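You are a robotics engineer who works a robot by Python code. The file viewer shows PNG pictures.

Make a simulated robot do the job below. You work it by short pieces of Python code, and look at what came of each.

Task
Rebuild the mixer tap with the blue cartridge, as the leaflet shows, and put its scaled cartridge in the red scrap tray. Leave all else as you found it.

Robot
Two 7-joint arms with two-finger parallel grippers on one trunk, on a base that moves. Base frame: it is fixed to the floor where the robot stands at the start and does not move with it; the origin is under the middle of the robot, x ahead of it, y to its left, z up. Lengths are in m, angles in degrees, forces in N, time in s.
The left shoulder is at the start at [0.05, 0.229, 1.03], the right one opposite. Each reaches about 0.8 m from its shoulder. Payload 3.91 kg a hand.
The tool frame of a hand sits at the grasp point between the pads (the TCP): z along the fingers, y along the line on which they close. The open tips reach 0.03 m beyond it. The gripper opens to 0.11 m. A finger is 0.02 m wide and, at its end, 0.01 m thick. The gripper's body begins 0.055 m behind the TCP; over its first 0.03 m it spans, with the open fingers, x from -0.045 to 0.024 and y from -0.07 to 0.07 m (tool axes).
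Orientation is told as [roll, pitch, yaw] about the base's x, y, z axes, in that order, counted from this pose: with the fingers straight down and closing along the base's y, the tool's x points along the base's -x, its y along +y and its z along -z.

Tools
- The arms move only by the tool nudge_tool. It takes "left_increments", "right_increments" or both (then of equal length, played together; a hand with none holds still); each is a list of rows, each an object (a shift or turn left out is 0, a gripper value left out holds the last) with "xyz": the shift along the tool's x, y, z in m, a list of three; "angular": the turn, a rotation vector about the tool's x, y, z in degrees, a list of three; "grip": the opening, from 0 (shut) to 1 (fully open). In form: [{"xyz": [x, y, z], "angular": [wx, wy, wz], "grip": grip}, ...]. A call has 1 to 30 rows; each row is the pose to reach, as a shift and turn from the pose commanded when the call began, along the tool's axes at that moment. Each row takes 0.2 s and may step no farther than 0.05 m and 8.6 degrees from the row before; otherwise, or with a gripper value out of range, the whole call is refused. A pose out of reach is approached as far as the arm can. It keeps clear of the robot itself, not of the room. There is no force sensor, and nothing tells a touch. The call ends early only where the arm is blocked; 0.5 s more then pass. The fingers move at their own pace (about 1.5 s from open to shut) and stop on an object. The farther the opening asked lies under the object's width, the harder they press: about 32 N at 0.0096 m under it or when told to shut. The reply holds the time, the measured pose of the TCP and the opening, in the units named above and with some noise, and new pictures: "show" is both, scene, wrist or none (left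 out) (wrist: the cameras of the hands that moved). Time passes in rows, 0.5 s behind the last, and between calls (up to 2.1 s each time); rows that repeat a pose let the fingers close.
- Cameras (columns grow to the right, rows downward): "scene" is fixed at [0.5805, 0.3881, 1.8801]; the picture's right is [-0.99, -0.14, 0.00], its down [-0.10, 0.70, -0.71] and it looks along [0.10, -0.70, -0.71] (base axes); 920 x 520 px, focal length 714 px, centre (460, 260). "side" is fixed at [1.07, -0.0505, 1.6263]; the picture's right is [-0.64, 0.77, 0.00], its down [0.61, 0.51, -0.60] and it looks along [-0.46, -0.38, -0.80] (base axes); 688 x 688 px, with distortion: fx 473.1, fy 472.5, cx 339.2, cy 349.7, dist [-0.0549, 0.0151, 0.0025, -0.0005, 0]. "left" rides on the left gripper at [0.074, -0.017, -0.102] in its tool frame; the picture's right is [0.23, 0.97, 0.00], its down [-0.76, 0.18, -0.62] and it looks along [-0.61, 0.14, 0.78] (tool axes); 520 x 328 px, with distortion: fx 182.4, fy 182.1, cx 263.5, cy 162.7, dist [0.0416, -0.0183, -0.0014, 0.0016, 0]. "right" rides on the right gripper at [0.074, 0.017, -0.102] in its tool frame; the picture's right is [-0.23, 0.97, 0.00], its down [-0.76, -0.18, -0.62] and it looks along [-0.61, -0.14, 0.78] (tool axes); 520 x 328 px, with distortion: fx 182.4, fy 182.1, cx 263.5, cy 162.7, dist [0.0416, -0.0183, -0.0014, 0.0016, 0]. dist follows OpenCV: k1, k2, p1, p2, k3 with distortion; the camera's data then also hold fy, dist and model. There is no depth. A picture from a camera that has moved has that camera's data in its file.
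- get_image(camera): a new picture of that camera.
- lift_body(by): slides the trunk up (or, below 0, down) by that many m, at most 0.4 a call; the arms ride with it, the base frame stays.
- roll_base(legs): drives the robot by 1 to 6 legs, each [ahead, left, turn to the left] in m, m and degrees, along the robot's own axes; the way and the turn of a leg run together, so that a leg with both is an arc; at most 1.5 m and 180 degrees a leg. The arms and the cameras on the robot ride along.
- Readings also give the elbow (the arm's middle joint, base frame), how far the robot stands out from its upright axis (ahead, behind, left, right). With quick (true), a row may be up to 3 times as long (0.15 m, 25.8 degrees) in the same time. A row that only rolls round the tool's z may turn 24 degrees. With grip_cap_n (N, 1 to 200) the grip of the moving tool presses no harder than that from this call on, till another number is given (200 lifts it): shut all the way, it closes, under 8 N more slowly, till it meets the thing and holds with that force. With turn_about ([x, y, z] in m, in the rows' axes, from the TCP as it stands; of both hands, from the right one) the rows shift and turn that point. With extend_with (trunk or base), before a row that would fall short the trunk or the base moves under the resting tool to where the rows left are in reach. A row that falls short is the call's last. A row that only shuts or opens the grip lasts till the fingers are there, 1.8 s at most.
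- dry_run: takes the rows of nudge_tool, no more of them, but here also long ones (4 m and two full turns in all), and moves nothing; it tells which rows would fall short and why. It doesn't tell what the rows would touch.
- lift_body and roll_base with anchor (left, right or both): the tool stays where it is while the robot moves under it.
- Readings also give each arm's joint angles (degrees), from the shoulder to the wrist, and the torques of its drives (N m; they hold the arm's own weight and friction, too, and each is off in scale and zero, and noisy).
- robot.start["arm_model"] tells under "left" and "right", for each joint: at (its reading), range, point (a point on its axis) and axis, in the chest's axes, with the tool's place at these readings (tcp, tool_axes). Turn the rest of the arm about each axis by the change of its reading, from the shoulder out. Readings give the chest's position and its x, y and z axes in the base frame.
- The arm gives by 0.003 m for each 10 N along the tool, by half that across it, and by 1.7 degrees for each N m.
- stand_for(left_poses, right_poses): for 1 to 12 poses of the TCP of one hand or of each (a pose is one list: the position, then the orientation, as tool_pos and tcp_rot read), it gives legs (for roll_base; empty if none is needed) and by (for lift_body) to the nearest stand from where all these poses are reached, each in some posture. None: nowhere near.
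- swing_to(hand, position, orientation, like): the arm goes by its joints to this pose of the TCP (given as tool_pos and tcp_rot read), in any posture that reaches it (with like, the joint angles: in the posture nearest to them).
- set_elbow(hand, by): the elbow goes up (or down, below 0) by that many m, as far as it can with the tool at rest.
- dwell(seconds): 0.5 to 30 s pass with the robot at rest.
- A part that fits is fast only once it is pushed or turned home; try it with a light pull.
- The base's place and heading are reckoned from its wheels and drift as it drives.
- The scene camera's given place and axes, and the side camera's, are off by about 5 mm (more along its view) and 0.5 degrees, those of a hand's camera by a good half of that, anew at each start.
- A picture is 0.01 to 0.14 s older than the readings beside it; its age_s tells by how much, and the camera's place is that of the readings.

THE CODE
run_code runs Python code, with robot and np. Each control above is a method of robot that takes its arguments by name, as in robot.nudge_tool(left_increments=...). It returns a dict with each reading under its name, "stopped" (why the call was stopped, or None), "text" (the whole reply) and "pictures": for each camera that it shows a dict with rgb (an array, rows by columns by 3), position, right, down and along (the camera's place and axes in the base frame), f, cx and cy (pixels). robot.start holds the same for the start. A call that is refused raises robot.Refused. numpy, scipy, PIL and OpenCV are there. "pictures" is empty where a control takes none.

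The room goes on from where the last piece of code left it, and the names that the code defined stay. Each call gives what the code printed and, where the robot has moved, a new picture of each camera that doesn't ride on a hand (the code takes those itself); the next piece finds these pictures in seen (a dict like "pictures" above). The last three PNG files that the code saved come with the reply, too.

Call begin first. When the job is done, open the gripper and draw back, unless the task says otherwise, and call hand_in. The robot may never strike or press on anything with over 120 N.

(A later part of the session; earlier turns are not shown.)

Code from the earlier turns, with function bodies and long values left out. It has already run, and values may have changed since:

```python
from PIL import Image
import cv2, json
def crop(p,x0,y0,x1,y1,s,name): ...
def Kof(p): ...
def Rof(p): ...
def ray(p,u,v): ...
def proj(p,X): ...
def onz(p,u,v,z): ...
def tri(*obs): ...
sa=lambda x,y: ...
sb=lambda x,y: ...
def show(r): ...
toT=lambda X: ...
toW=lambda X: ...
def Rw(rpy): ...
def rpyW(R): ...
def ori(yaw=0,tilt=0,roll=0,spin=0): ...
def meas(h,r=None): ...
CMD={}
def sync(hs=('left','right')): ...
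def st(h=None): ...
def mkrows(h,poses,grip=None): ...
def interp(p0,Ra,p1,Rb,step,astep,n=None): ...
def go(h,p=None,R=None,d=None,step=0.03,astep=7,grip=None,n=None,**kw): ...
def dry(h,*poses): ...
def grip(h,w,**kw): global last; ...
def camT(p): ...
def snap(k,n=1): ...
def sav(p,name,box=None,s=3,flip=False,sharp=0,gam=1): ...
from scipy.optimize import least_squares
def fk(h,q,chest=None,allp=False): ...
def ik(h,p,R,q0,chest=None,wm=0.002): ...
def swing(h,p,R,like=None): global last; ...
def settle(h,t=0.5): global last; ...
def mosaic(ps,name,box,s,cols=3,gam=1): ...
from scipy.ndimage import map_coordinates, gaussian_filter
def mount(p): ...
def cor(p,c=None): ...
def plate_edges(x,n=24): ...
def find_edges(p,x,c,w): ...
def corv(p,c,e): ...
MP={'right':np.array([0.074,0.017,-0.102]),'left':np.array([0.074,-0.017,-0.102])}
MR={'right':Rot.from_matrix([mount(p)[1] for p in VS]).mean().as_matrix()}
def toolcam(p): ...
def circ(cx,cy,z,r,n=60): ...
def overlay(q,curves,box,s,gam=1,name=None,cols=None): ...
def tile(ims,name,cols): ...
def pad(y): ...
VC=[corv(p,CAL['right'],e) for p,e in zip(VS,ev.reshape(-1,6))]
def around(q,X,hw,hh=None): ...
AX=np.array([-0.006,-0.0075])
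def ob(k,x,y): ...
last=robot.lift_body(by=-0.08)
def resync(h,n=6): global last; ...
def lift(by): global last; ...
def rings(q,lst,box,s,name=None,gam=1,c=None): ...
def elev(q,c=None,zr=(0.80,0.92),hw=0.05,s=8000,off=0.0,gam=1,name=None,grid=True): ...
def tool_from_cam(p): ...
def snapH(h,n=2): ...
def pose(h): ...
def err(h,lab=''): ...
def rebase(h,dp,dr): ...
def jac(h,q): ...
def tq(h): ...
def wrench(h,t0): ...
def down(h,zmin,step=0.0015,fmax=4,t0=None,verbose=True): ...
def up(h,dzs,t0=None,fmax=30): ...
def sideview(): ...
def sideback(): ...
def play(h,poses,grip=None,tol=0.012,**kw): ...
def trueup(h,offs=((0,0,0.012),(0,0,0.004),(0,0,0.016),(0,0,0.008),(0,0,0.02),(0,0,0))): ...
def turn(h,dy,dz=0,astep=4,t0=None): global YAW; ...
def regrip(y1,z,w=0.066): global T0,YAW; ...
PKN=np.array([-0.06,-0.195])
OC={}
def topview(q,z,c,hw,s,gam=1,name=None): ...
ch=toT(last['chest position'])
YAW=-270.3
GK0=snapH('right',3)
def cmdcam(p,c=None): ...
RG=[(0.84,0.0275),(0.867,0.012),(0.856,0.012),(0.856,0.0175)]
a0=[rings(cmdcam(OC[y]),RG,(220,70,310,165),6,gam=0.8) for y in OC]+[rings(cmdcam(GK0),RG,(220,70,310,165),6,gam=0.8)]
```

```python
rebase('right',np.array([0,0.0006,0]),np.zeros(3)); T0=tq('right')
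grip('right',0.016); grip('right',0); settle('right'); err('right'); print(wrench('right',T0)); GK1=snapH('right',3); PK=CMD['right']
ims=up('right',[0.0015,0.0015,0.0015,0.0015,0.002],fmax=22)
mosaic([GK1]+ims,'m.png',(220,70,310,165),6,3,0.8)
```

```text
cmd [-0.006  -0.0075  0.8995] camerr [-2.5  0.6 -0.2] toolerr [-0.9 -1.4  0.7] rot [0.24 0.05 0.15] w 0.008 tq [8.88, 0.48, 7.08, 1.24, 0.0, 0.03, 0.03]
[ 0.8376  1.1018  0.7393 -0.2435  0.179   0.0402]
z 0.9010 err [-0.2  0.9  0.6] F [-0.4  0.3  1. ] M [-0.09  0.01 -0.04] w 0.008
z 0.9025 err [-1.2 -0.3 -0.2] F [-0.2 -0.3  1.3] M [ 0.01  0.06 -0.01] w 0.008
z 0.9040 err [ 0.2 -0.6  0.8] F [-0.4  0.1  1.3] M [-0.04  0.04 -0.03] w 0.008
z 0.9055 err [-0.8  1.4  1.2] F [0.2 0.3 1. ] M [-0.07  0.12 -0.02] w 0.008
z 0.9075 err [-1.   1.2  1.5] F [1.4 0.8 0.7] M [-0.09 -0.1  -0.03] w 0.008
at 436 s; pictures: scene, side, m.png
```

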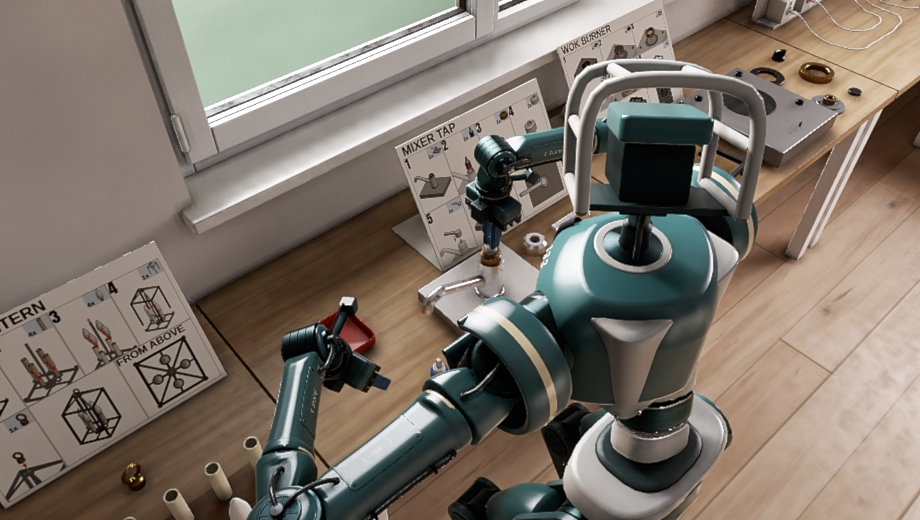

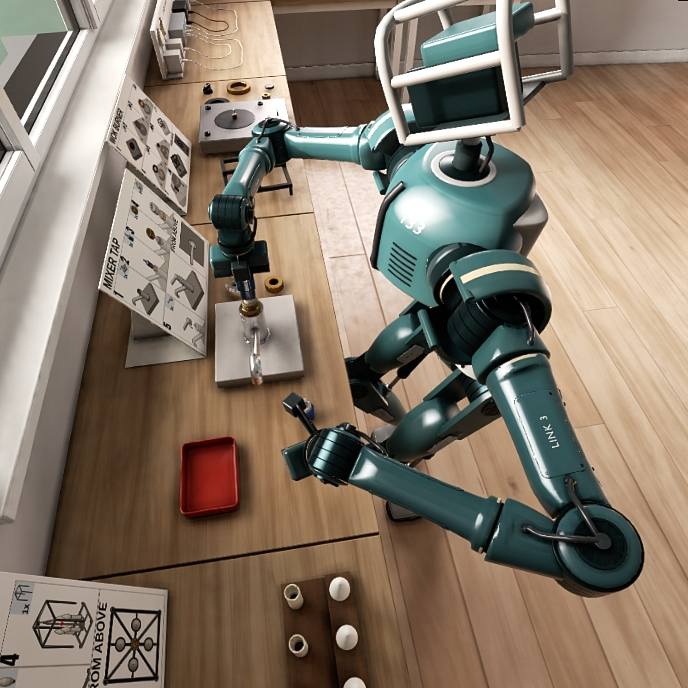

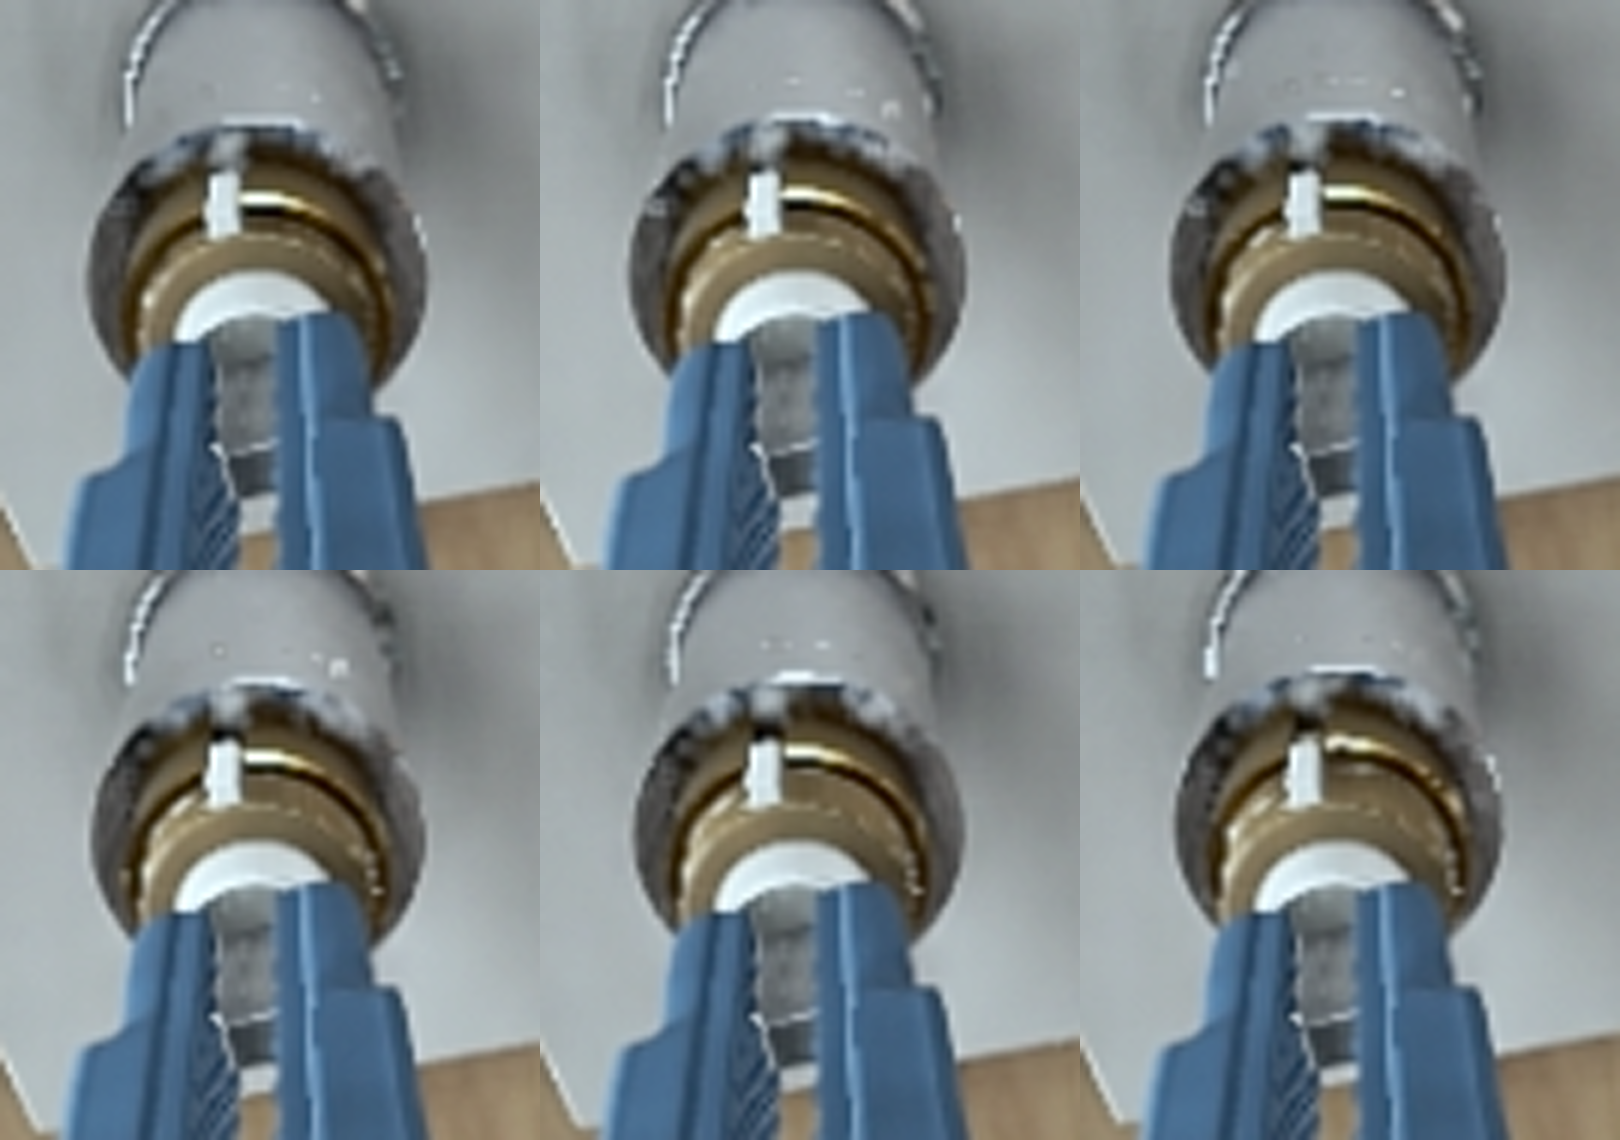

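```python
EX={}
for z in [0.912,0.917,0.922,0.927,0.932,0.937,0.945]:
    go('right',[*AX,z],step=0.002); EX[z]=snapH('right',3); print(z,((EX[z]['tp']-CMD['right'][0])*1000).round(1),wrench('right',T0)[:3].round(1))
mosaic([EX[z] for z in [0.917,0.922,0.927,0.932,0.937,0.945]],'m.png',(220,60,310,155),6,3,0.8)
go('right',[*AX,0.965],step=0.01)
go('left',[-0.02,0.47,0.98],ori(-75,10,0,180),step=0.025); st('left')
```

```text
0.912 [-0.3  0.7  0.2] [1.1 0.6 1.7]
0.917 [-0.7  0.8  0.3] [2.  2.3 1.3]
0.922 [0.1 0.2 0.4] [1.7 2.1 1.7]
0.927 [-0.3 -1.1 -0.5] [1.8 2.3 1.9]
0.932 [-1.2 -0.1 -0.6] [3.4 3.1 2.1]
0.937 [-0.3  0.3  0.5] [3.  2.7 2.5]
0.945 [-0.3  0.1  0.2] [4.5 3.2 2.3]
left p [-0.0177  0.4694  0.9806] rpy [ -0.1   9.8 104.9] err mm [ 2.3 -0.6  0.6] rot err [ 0.2 -0.  -0.1] w 0.0703 q [115.5, 80.4, -109.8, 111.0, -77.3, 86.4, -45.2] tq [8.14, -4.93, 6.47, 0.31, 0.14, -0.01, 0.08] elb [-0.3   0.63  1.15]
at 445 s; pictures: scene, side, m.png
```

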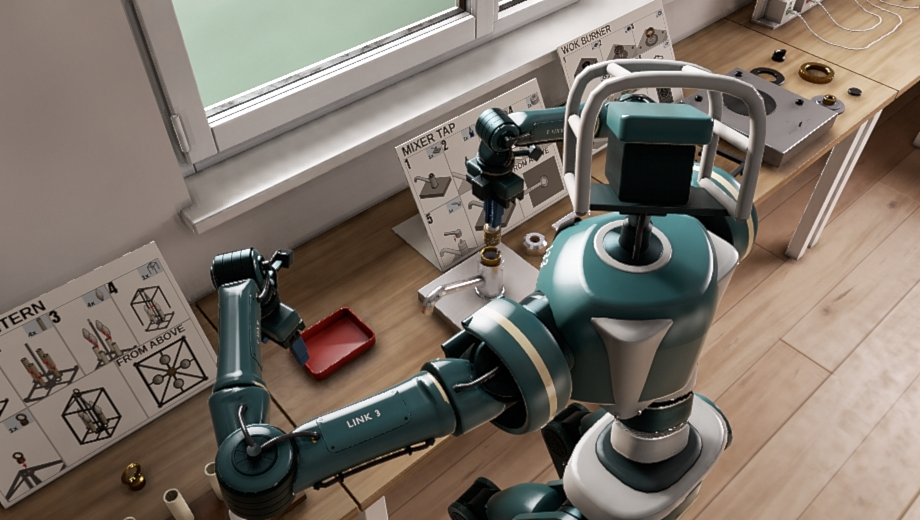

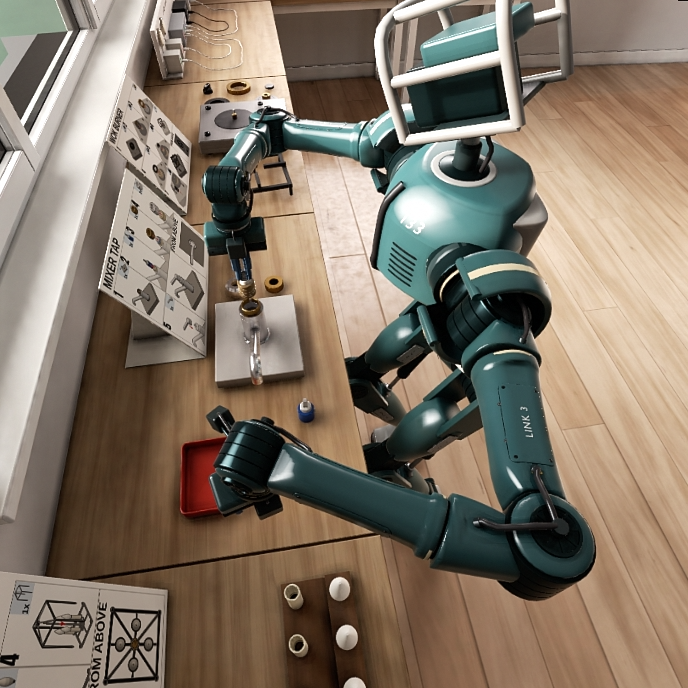

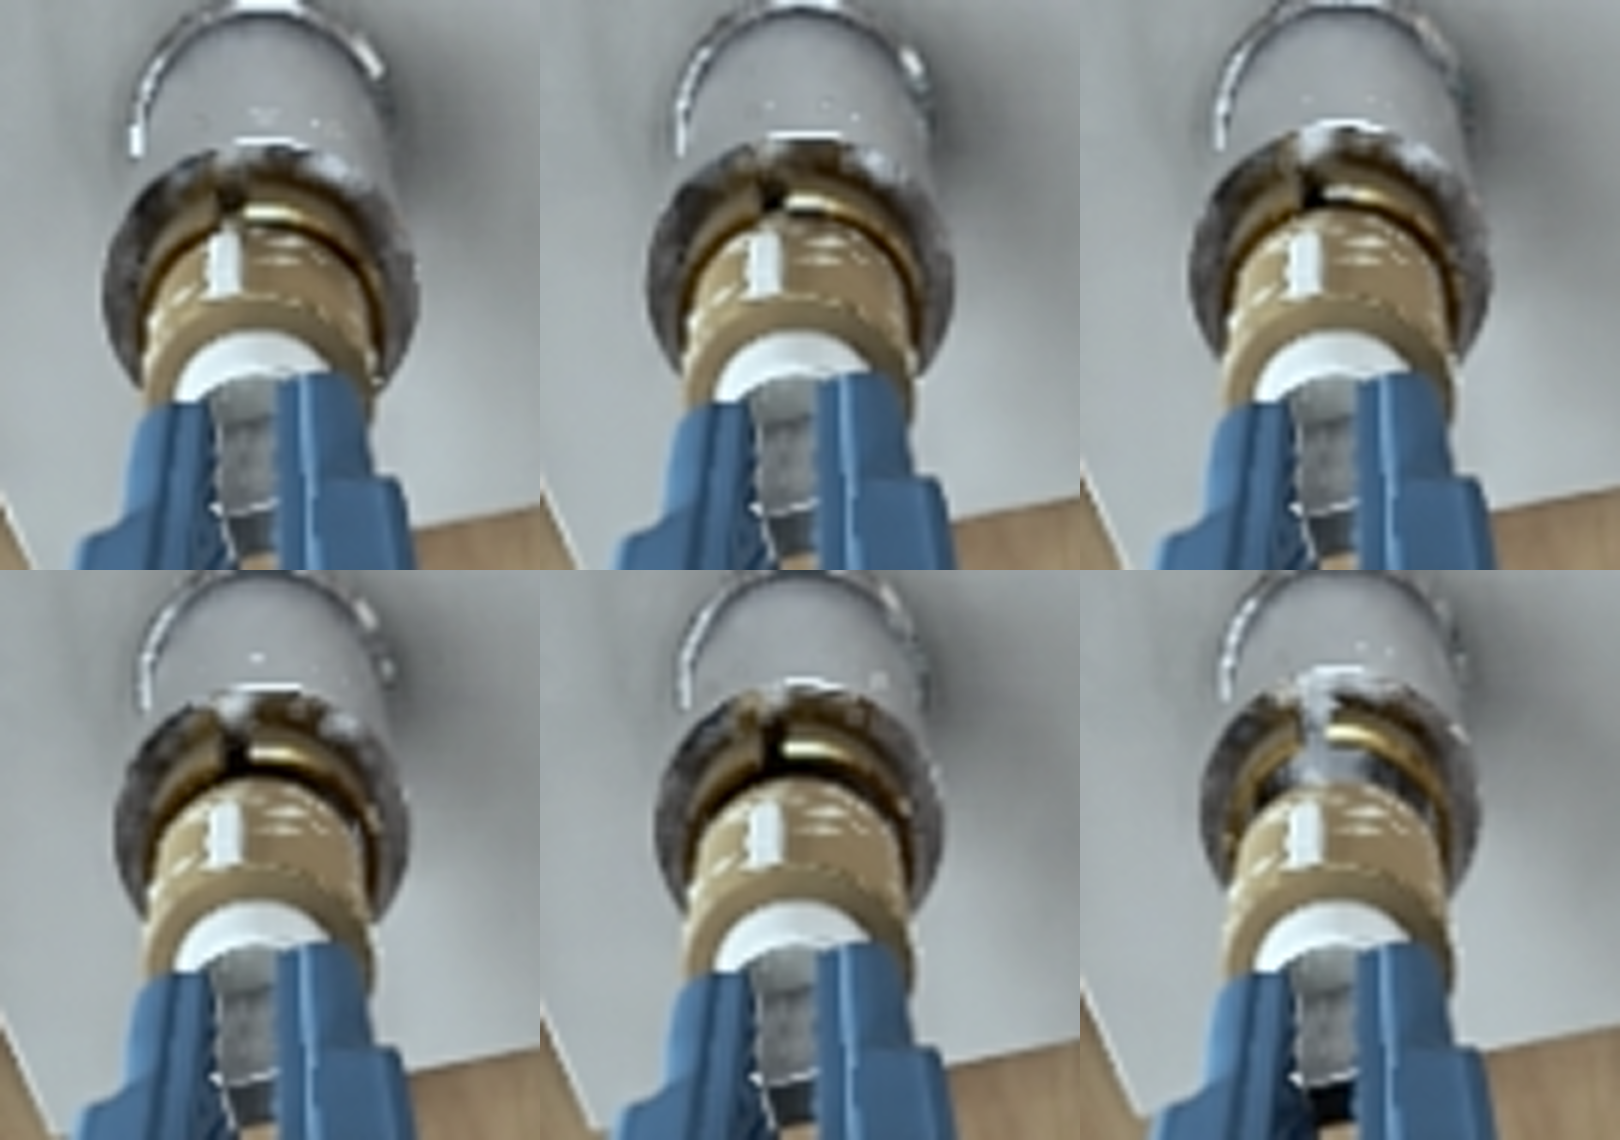

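```python
YAW=-180; go('right',R=ori(YAW),astep=15); OS=np.array([-0.05,0.28])
dry('right',([-0.03,0.15,0.965],ori(YAW)),([*OS,0.93],ori(YAW)),([*OS,0.785],ori(YAW)))
```

```text
every row is in reach
at 447 s; pictures: scene, side
```

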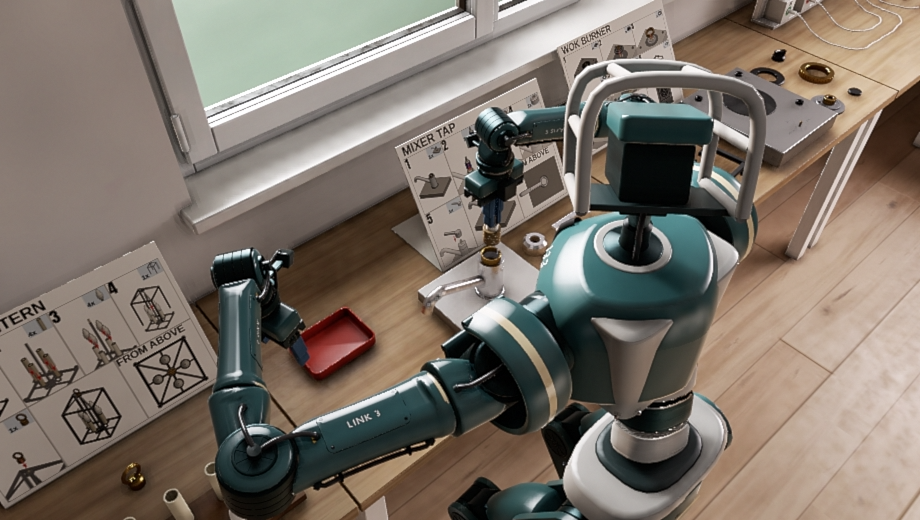

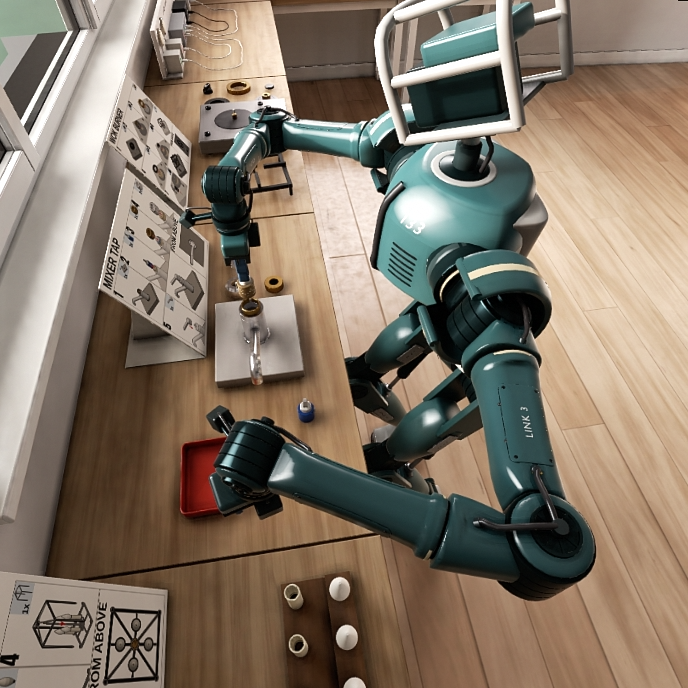

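```python
go('left',d=[0.02,0.04,0.02],step=0.025)
go('right',[-0.03,0.15,0.965],step=0.02); go('right',[*OS,0.93],step=0.02); st('right'); go('right',[*OS,0.81],step=0.015); go('right',[*OS,0.798],step=0.004); st('right')
down('right',0.780,fmax=3); GK2=snapH('right'); sav(GK2,'r.png',(100,0,460,190),3)
```

```text
right p [-0.0493  0.279   0.9302] rpy [ -0.3  -0.2 179.9] err mm [ 0.7 -1.   0.2] rot err [ 0.3  0.2 -0.1] w 0.0079 q [86.5, -16.2, -86.4, 73.8, -94.3, 93.2, 90.1] tq [8.53, -0.12, 7.55, 0.69, -0.14, -0.13, 0.09] elb [-0.07 -0.02  1.1 ]
right p [-0.0489  0.2803  0.7985] rpy [ -0.3  -0.1 179.8] err mm [1.1 0.3 0.5] rot err [ 0.3  0.1 -0.2] w 0.0079 q [74.2, -17.3, -98.2, 67.7, -102.6, 81.0, 87.4] tq [8.48, -2.66, 6.54, 1.69, -0.07, -0.06, 0.05] elb [-0.08 -0.01  1.04]
z 0.7965 err [-0.3  1.2  1.9] F [ 1.   2.9 -0.1] M [-0.51  0.14  0.04]
z 0.7950 err [0.3 0.3 0.6] F [ 0.8  2.9 -0.6] M [-0.53  0.11  0.03]
z 0.7935 err [-0.2  1.5  1.7] F [ 0.9  3.4 -0.3] M [-0.6   0.12  0.02]
z 0.7920 err [-0.5 -1.3  1.9] F [ 0.8  2.9 -0.1] M [-0.49  0.12  0.02]
z 0.7905 err [0.1 1.7 1.3] F [ 0.5  3.  -0.2] M [-0.56  0.09  0.01]
z 0.7890 err [1.  0.3 1.8] F [ 0.1  2.  -0.9] M [-0.31 -0.01  0.  ]
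z 0.7875 err [-0.7  0.8  1.5] F [ 0.8  3.7 -0.2] M [-0.67  0.1   0.03]
z 0.7860 err [-0.3  0.8  1.8] F [ 1.   3.4 -0.7] M [-0.77  0.25  0.05]
z 0.7845 err [-0.3  0.7  3.3] F [ 1.1  3.7 -4. ] M [-0.68  0.29  0.08]
at 459 s; pictures: scene, side, r.png
```

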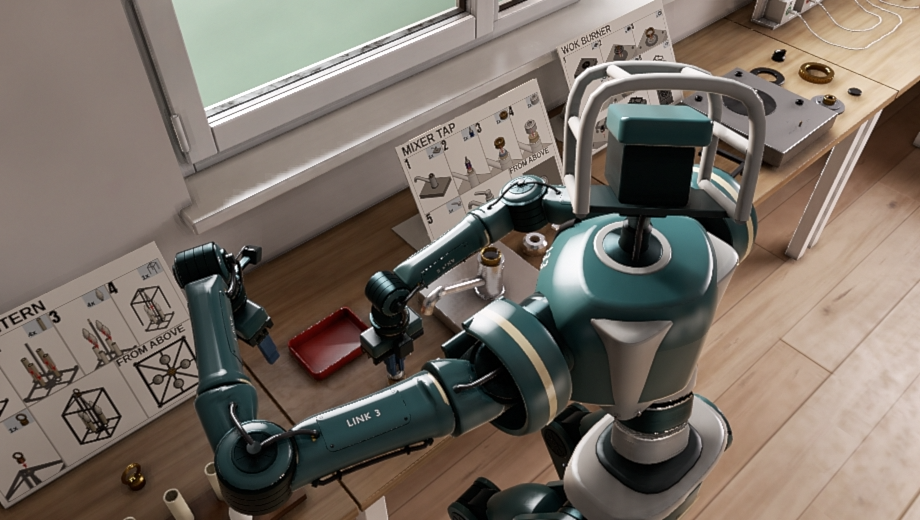

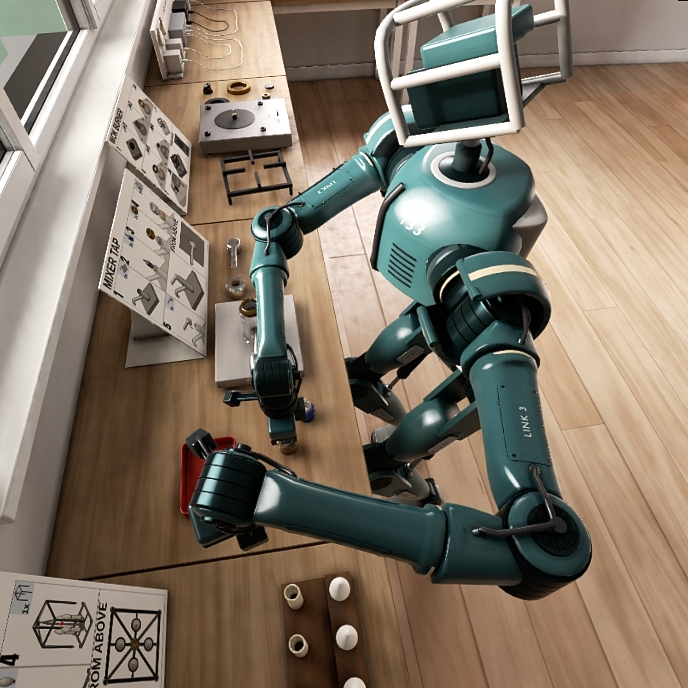

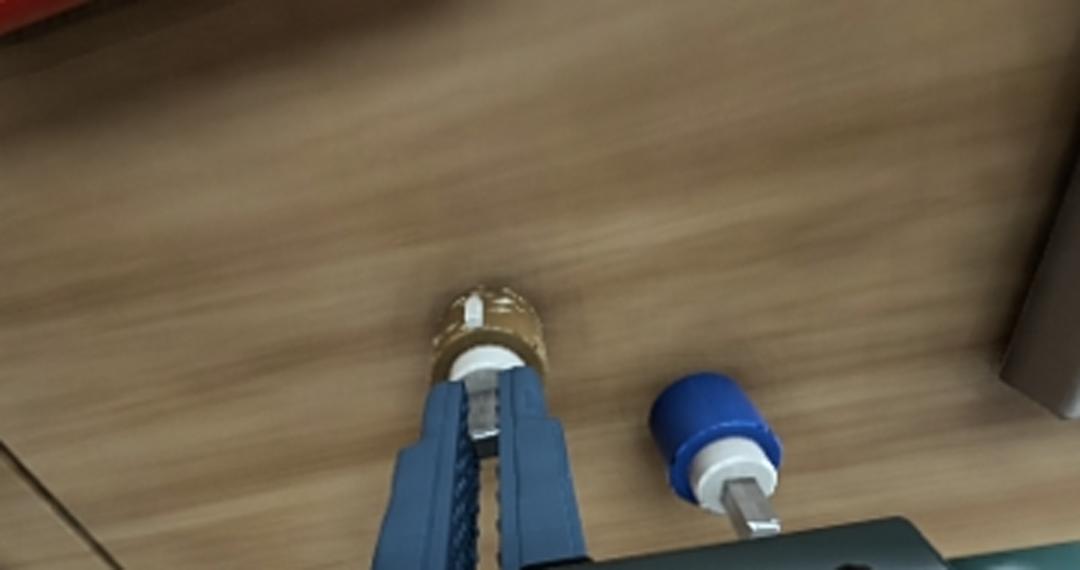

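```python
go('right',[*OS,0.786],step=0.003); grip('right',0.014); grip('right',0.032); GK3=snapH('right',3); err('right')
go('right',[*OS,0.87],step=0.012); GK4=snapH('right')
go('right',[-0.10,0.21,0.89],step=0.015); 
for y in [-90,-5]: go('right',R=ori(y),astep=15)
YAW=-5; st('right'); go('right',[-0.10,0.21,0.82],step=0.012); rebase('right',*trueup('right')); B0=snapH('right',3); err('right')
RB=[(0.7443,0.0175),(0.7443,0.012),(0.7553,0.012),(0.7107,0.0175)]
tile([rings(cmdcam(GK3),RB,(220,70,310,165),8,gam=0.8,c=OS),rings(cmdcam(B0),RB,(220,60,310,155),8,gam=0.8,c=(-0.10,0.21))],'m.png',2)
```

```text
cmd [-0.05   0.28   0.786] camerr [-0.5  0.8  1.8] toolerr [ 0.4 -1.   2.2] rot [ 0.29  0.17 -0.23] w 0.0318 tq [8.51, -3.3, 6.42, 1.46, -0.02, -0.01, 0.03]
right p [-0.0993  0.2097  0.8909] rpy [ 0.1  0.1 -4.9] err mm [ 0.7 -0.3  0.9] rot err [0.1 0.1 0.1] w 0.0318 q [87.7, -3.6, -95.2, 98.7, -93.1, 85.3, -72.5] tq [8.56, -0.57, 7.21, 0.1, 0.09, -0.11, 0.04] elb [-0.05 -0.09  1.11]
bias mm [ 0.49 -0.13  1.  ] sd [0.48 0.25 0.45] deg [ 0.06  0.08 -0.19]
 cmd [-0.1   0.21  0.82] camerr [-0.5  1.3 -0. ] toolerr [ 0.3 -0.4  0.9] rot [ 0.1   0.04 -0.17] w 0.0318 tq [8.01, -1.68, 7.11, 0.66, -0.05, -0.13, 0.01]
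at 473 s; pictures: scene, side, m.png
```

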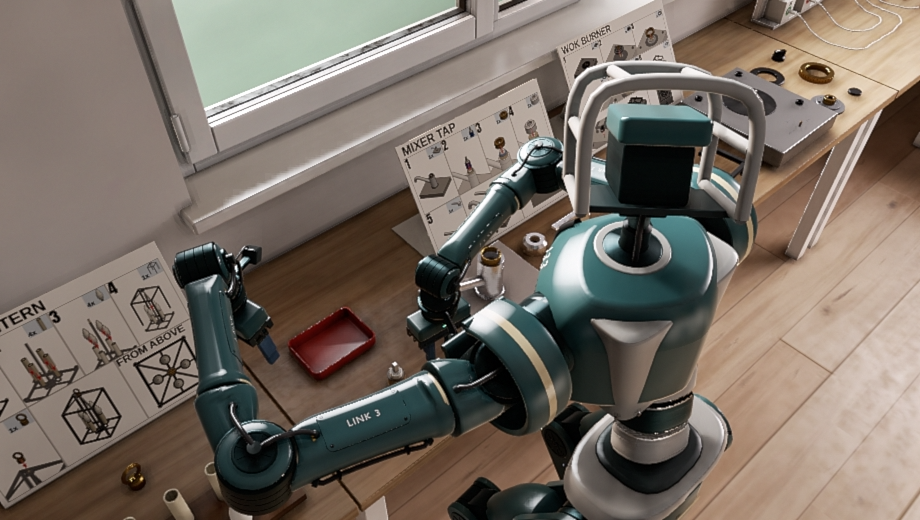

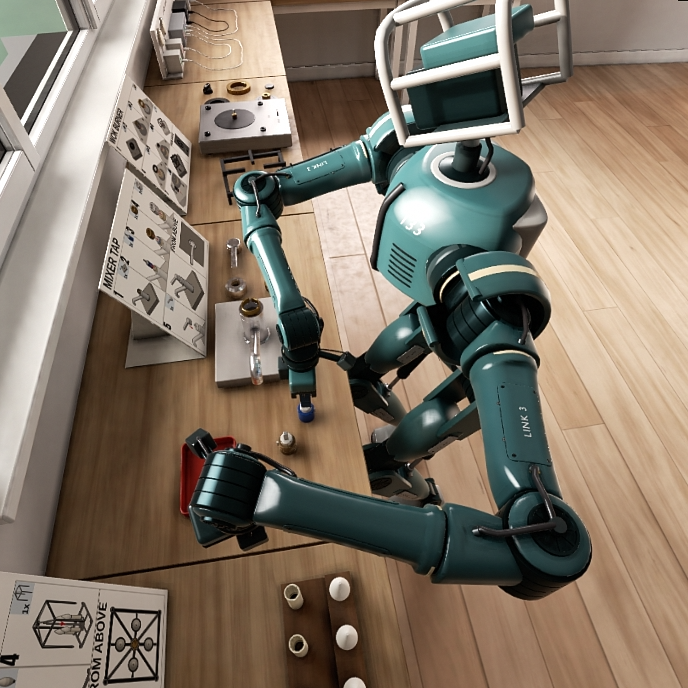

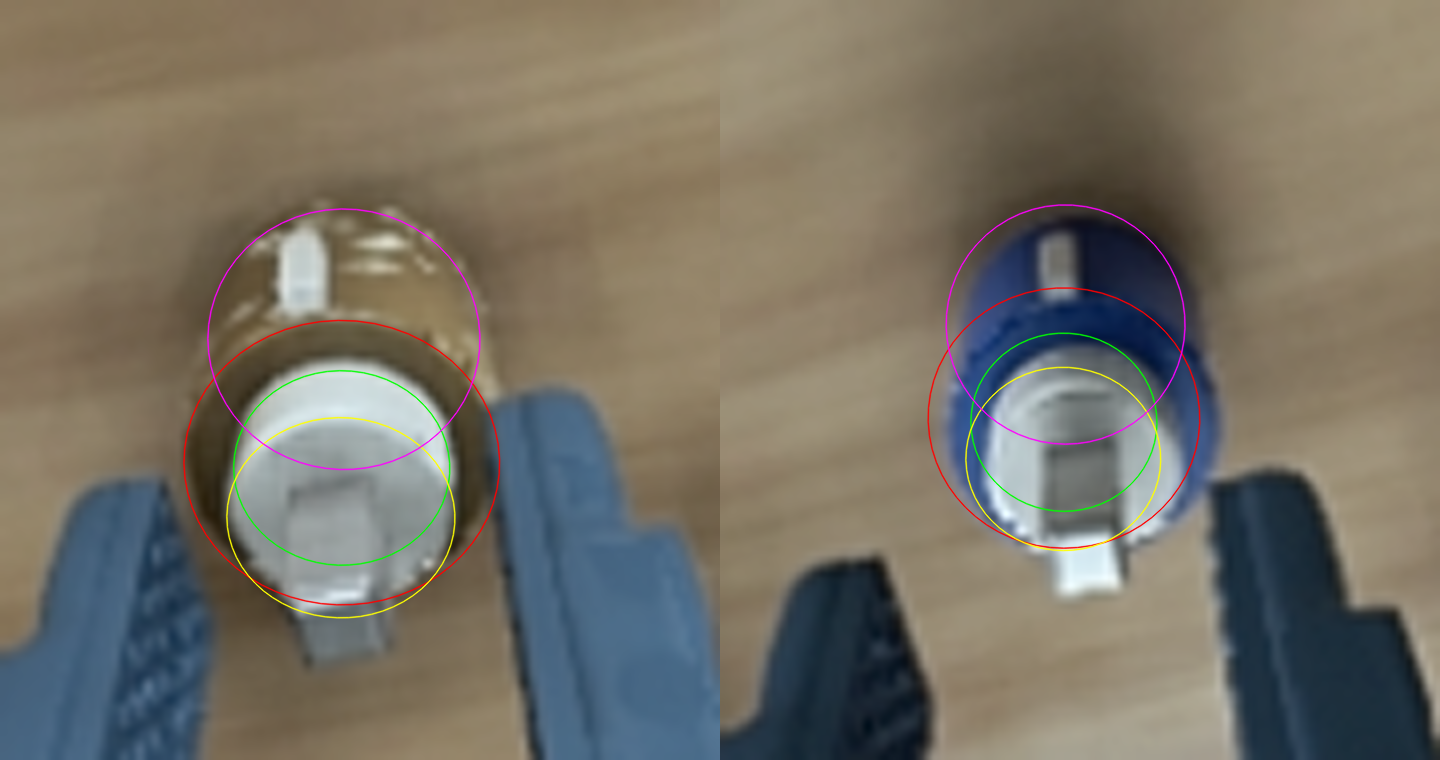

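```python
def arc_edges(q,c,z,r,a0,a1,sign,chan,w=0.003,n=25):
    "edge points near a level circle; sign +1: brighter inside"
    img=gaussian_filter(chan(q['rgb'].astype(float)),0.5); out=[]
    for a in np.radians(np.linspace(a0,a1,n)):
        rr=np.arange(r-w,r+w,0.0001); X=np.c_[c[0]+rr*np.cos(a),c[1]+rr*np.sin(a),np.full(len(rr),z)]
        uv=proj(q,X); pr=map_coordinates(img,[uv[:,1],uv[:,0]],order=3); g=-sign*np.gradient(pr); k=np.argmax(g[2:-2])+2
        out.append(np.r_[X[k,:2],g[k]])
    return np.array(out)
def fitc(P,r=None):
    f=(lambda v:np.hypot(P[:,0]-v[0],P[:,1]-v[1])-r) if r else (lambda v:np.hypot(P[:,0]-v[0],P[:,1]-v[1])-v[2])
    s=least_squares(lambda v:f(v)*1000,np.r_[0,0] if r else np.r_[0,0,0.012],loss='soft_l1',f_scale=0.2,x_scale=0.001); return s.x,np.std(s.fun)
RED=lambda a:a[:,:,0]; BLU=lambda a:a[:,:,2]
def collar(p,zt,chan,c0=(0,0),span=75):
    "collar foot in the tool frame; zt: its depth below the TCP"
    q=toolcam(p); c=np.array(c0,float)
    for w in [0.004,0.002]:
        P=arc_edges(q,c,zt,0.012,13-span,13+span,1,chan,w); c,sd=fitc(P,0.012)
    return c*1000,round(sd,2)
def lugdir(p,c,zt,chan,r=0.0205):
    q=toolcam(p); img=chan(q['rgb'].astype(float)); an=np.radians(np.arange(-25,25,0.25)); res=[]
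    for z in zt:
        uv=proj(q,np.c_[c[0]/1000+r*np.cos(an),c[1]/1000+r*np.sin(an),np.full(len(an),z)]); pr=map_coordinates(img,[uv[:,1],uv[:,0]],order=3)
        wv=np.clip(pr-(pr.max()+np.median(pr))/2,0,None)>0; res.append(round(float(np.degrees(an[wv].mean())),1))
    return res
for nm,p in [('GK1',GK1),('EX.922',EX[0.922]),('EX.945',EX[0.945]),('GK2',GK2),('GK3',GK3)]:
    c,sd=collar(p,0.0435,BLU,span=60); print(nm,c,sd,lugdir(p,c,[0.051,0.054,0.057],BLU))
dzb=0.82-0.7878
c,sd=collar(B0,0.0435+dzb,RED,(-0.002,0.002)); print('blue',c,sd,lugdir(B0,c,np.array([0.051,0.054,0.057])+dzb,RED))
```

```text
GK1 [0.1594 0.2095] 0.13 [-1.1, -0.9, -1.1]
EX.922 [0.1562 0.1687] 0.13 [-0.8, -0.9, -1.5]
EX.945 [0.1736 0.171 ] 0.12 [-0.2, -0.9, -1.4]
GK2 [0.1524 0.3074] 0.08 [0.8, 0.2, 2.7]
GK3 [0.1926 0.1825] 0.08 [0.9, 0.1, 2.7]
blue [-2.028   1.9454] 0.5 [3.6, 3.2, 3.0]
at 473 s; pictures: none, as the robot has not moved
```

```python
d=CMD['right'][1]@np.array([-0.0022,0.0018,0]); YAW=-9; go('right',d=d,R=ori(YAW),n=3); BP=CMD['right'][0][:2].copy()
go('right',[*BP,0.7878],step=0.005); settle('right'); err('right'); B1=snapH('right',4)
SAT=lambda a:a[:,:,0]/(a[:,:,2]+10)*100
for ch_ in (RED,SAT):
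    c,sd=collar(B1,0.0435,ch_); print('blue',c,sd,lugdir(B1,c,np.array([0.051,0.054,0.057]),RED))
def tcirc(z,r,c=(0,0)): return circ(c[0],c[1],z,r)
tile([overlay(toolcam(p),[tcirc(0.0435,0.012),tcirc(0.0325,0.012),tcirc(0.0435,0.0175),tcirc(0.0771,0.0175)],(220,70,310,165),8,0.7) for p in (GK3,B1)],'m.png',2)
```

```text
cmd [-0.0977  0.2116  0.7878] camerr [0.4 0.6 0.1] toolerr [ 1.6 -0.2  0.9] rot [0.12 0.11 0.1 ] w 0.0318 tq [8.59, -1.2, 7.19, 1.47, 0.04, -0.05, 0.04]
blue [0.2221 0.0244] 0.16 [-0.1, -0.4, -0.0]
blue [0.5676 0.0037] 0.15 [0.4, 0.0, 0.2]
at 476 s; pictures: scene, side, m.png
```

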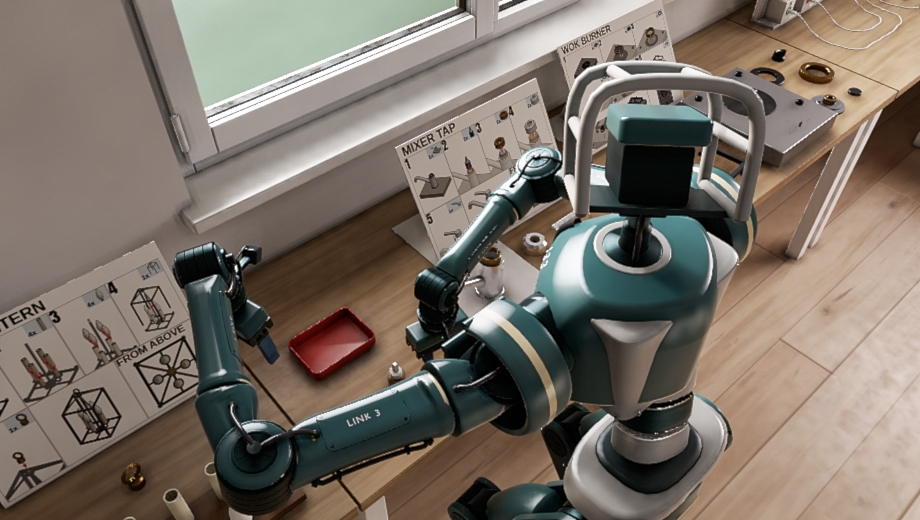

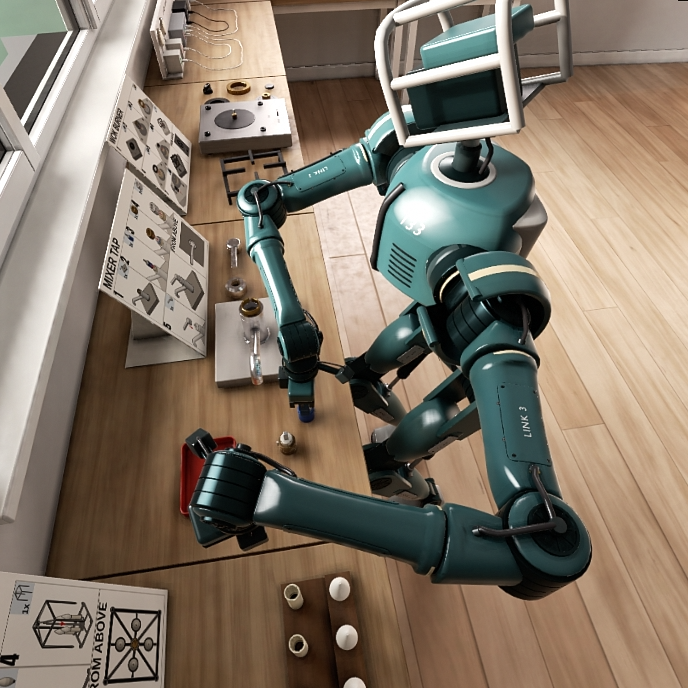

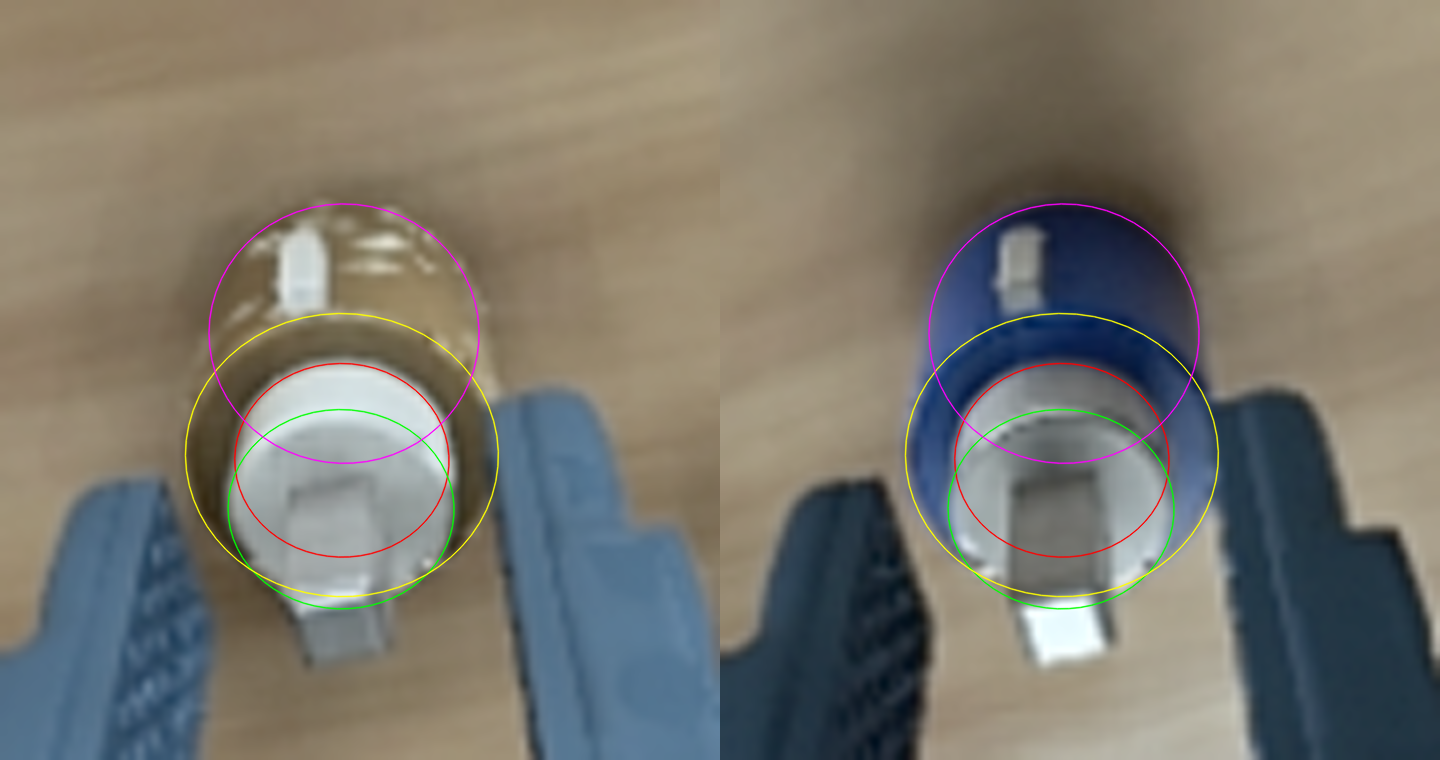

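```python
grip('right',0.016); grip('right',0); settle('right'); B2=snapH('right',3); print(last['right_width'])
go('right',d=[0,0,0.02],step=0.005); B3=snapH('right',3)
for p in (B2,B3):
    c,sd=collar(p,0.0435,RED,span=55); print('blue',c,sd,lugdir(p,c,np.array([0.051,0.054,0.057]),RED))
go('right',[*BP,0.97],step=0.02); go('right',[-0.03,0.10,0.97],step=0.02)
for y in [-100,-190,-260]: go('right',R=ori(y),astep=15)
YAW=-260
go('right',[AX[0],AX[1]+0.06,0.965],step=0.015); settle('right'); st('right'); B4=snapH('right',4)
sav(B4,'r.png',(200,10,340,160),7,gam=0.7)
```

```text
0.0079
blue [0.3124 0.1345] 0.06 [-0.4, -0.5, -0.5]
blue [0.3061 0.0631] 0.1 [0.0, -0.2, -0.3]
right p [-0.0058  0.0524  0.9642] rpy [ -0.2   0.1 100.2] err mm [ 0.2 -0.1 -0.8] rot err [-0.1 -0.2  0.2] w 0.0078 q [99.6, 25.1, -94.8, 106.1, -82.0, 86.9, 160.4] tq [9.54, -0.31, 7.53, -1.11, -0.01, 0.01, 0.04] elb [-0.08 -0.24  1.17]
at 490 s; pictures: scene, side, r.png
```

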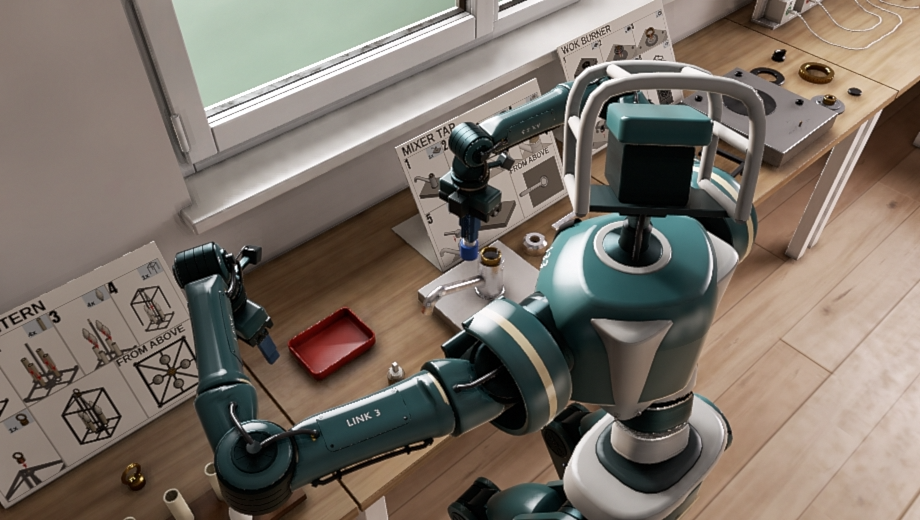

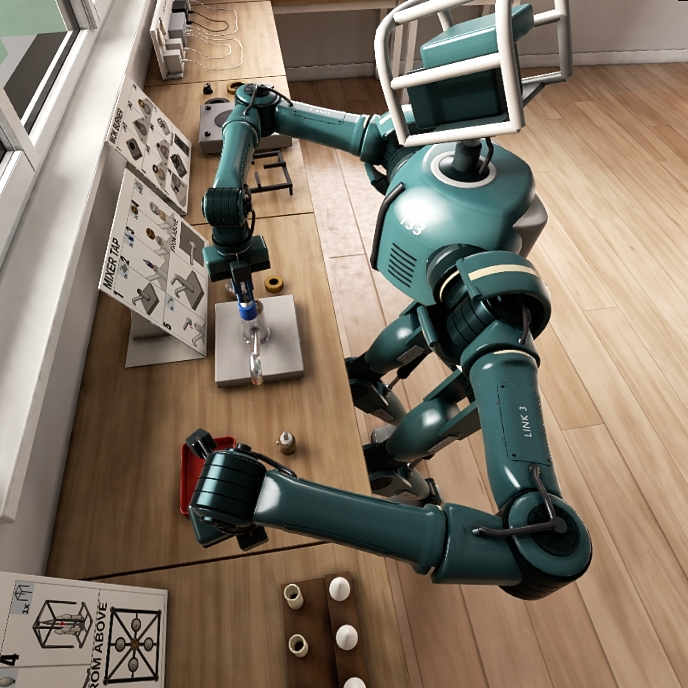

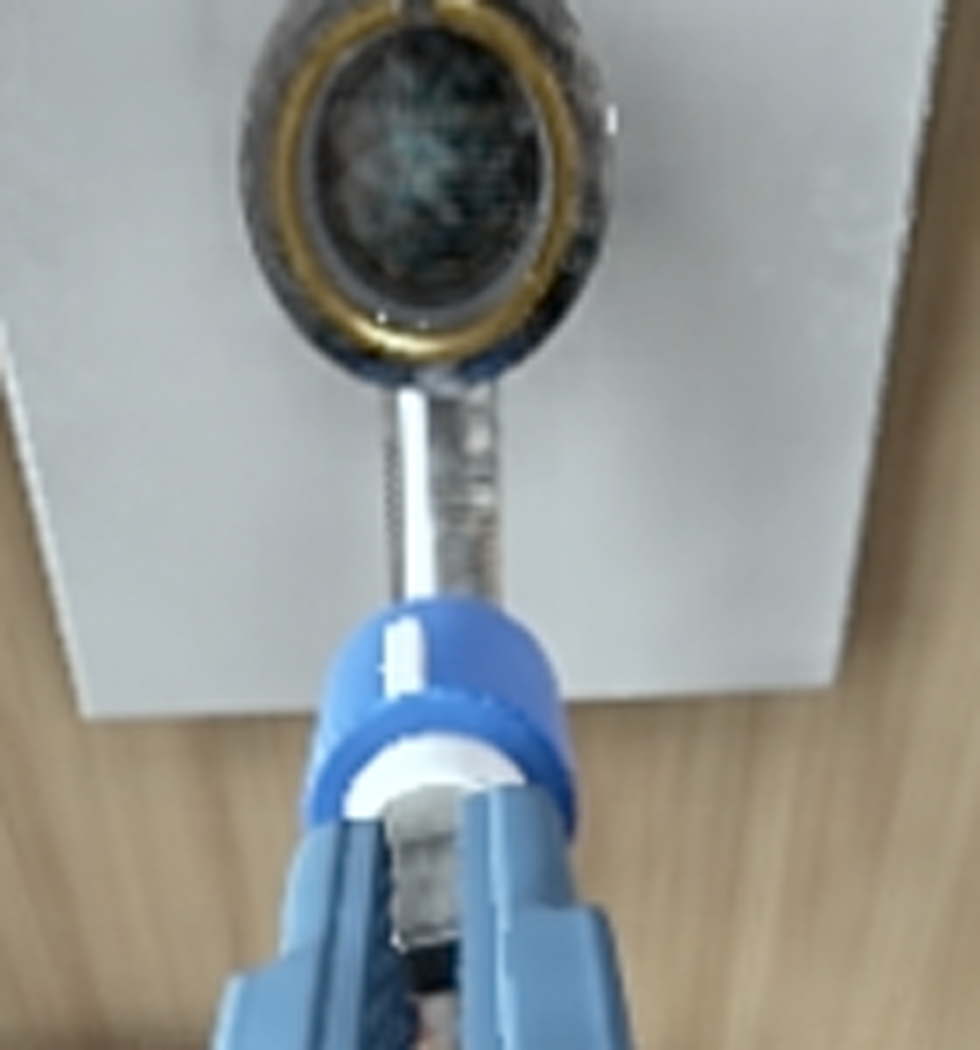

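```python
go('right',[*AX,0.965],step=0.015); YAW=-270.3; go('right',R=ori(YAW),astep=5); go('right',[*AX,0.937],step=0.007); rebase('right',*trueup('right'))
go('right',[*AX,0.932],step=0.003); settle('right'); err('right'); st('right'); I0=snapH('right',4)
RG2=[(0.84,0.0275),(0.85,0.0205)]
tile([rings(cmdcam(p),RG2,(230,65,300,135),10,gam=0.8) for p in (EX[0.932],I0)],'m.png',2)
```

```text
bias mm [-0.28  0.95 -0.66] sd [0.49 0.79 0.6 ] deg [-0.03 -0.13  0.2 ]
 cmd [-0.006  -0.0075  0.932 ] camerr [0.8 0.3 0.2] toolerr [ 1.4 -1.4 -0.1] rot [ 0.14 -0.08 -0.21] w 0.0078 tq [9.2, -0.52, 7.43, -0.74, 0.04, 0.03, 0.03]
right p [-0.0046 -0.0089  0.9319] rpy [-0.  -0.1 89.7] err mm [ 1.4 -1.4 -0.1] rot err [ 0.1 -0.   0. ] w 0.0078 q [97.1, 36.0, -97.9, 111.8, -86.0, 84.3, 165.7] tq [9.2, -0.52, 7.43, -0.74, 0.04, 0.03, 0.03] elb [-0.1  -0.29  1.15]
at 499 s; pictures: scene, side, m.png
```

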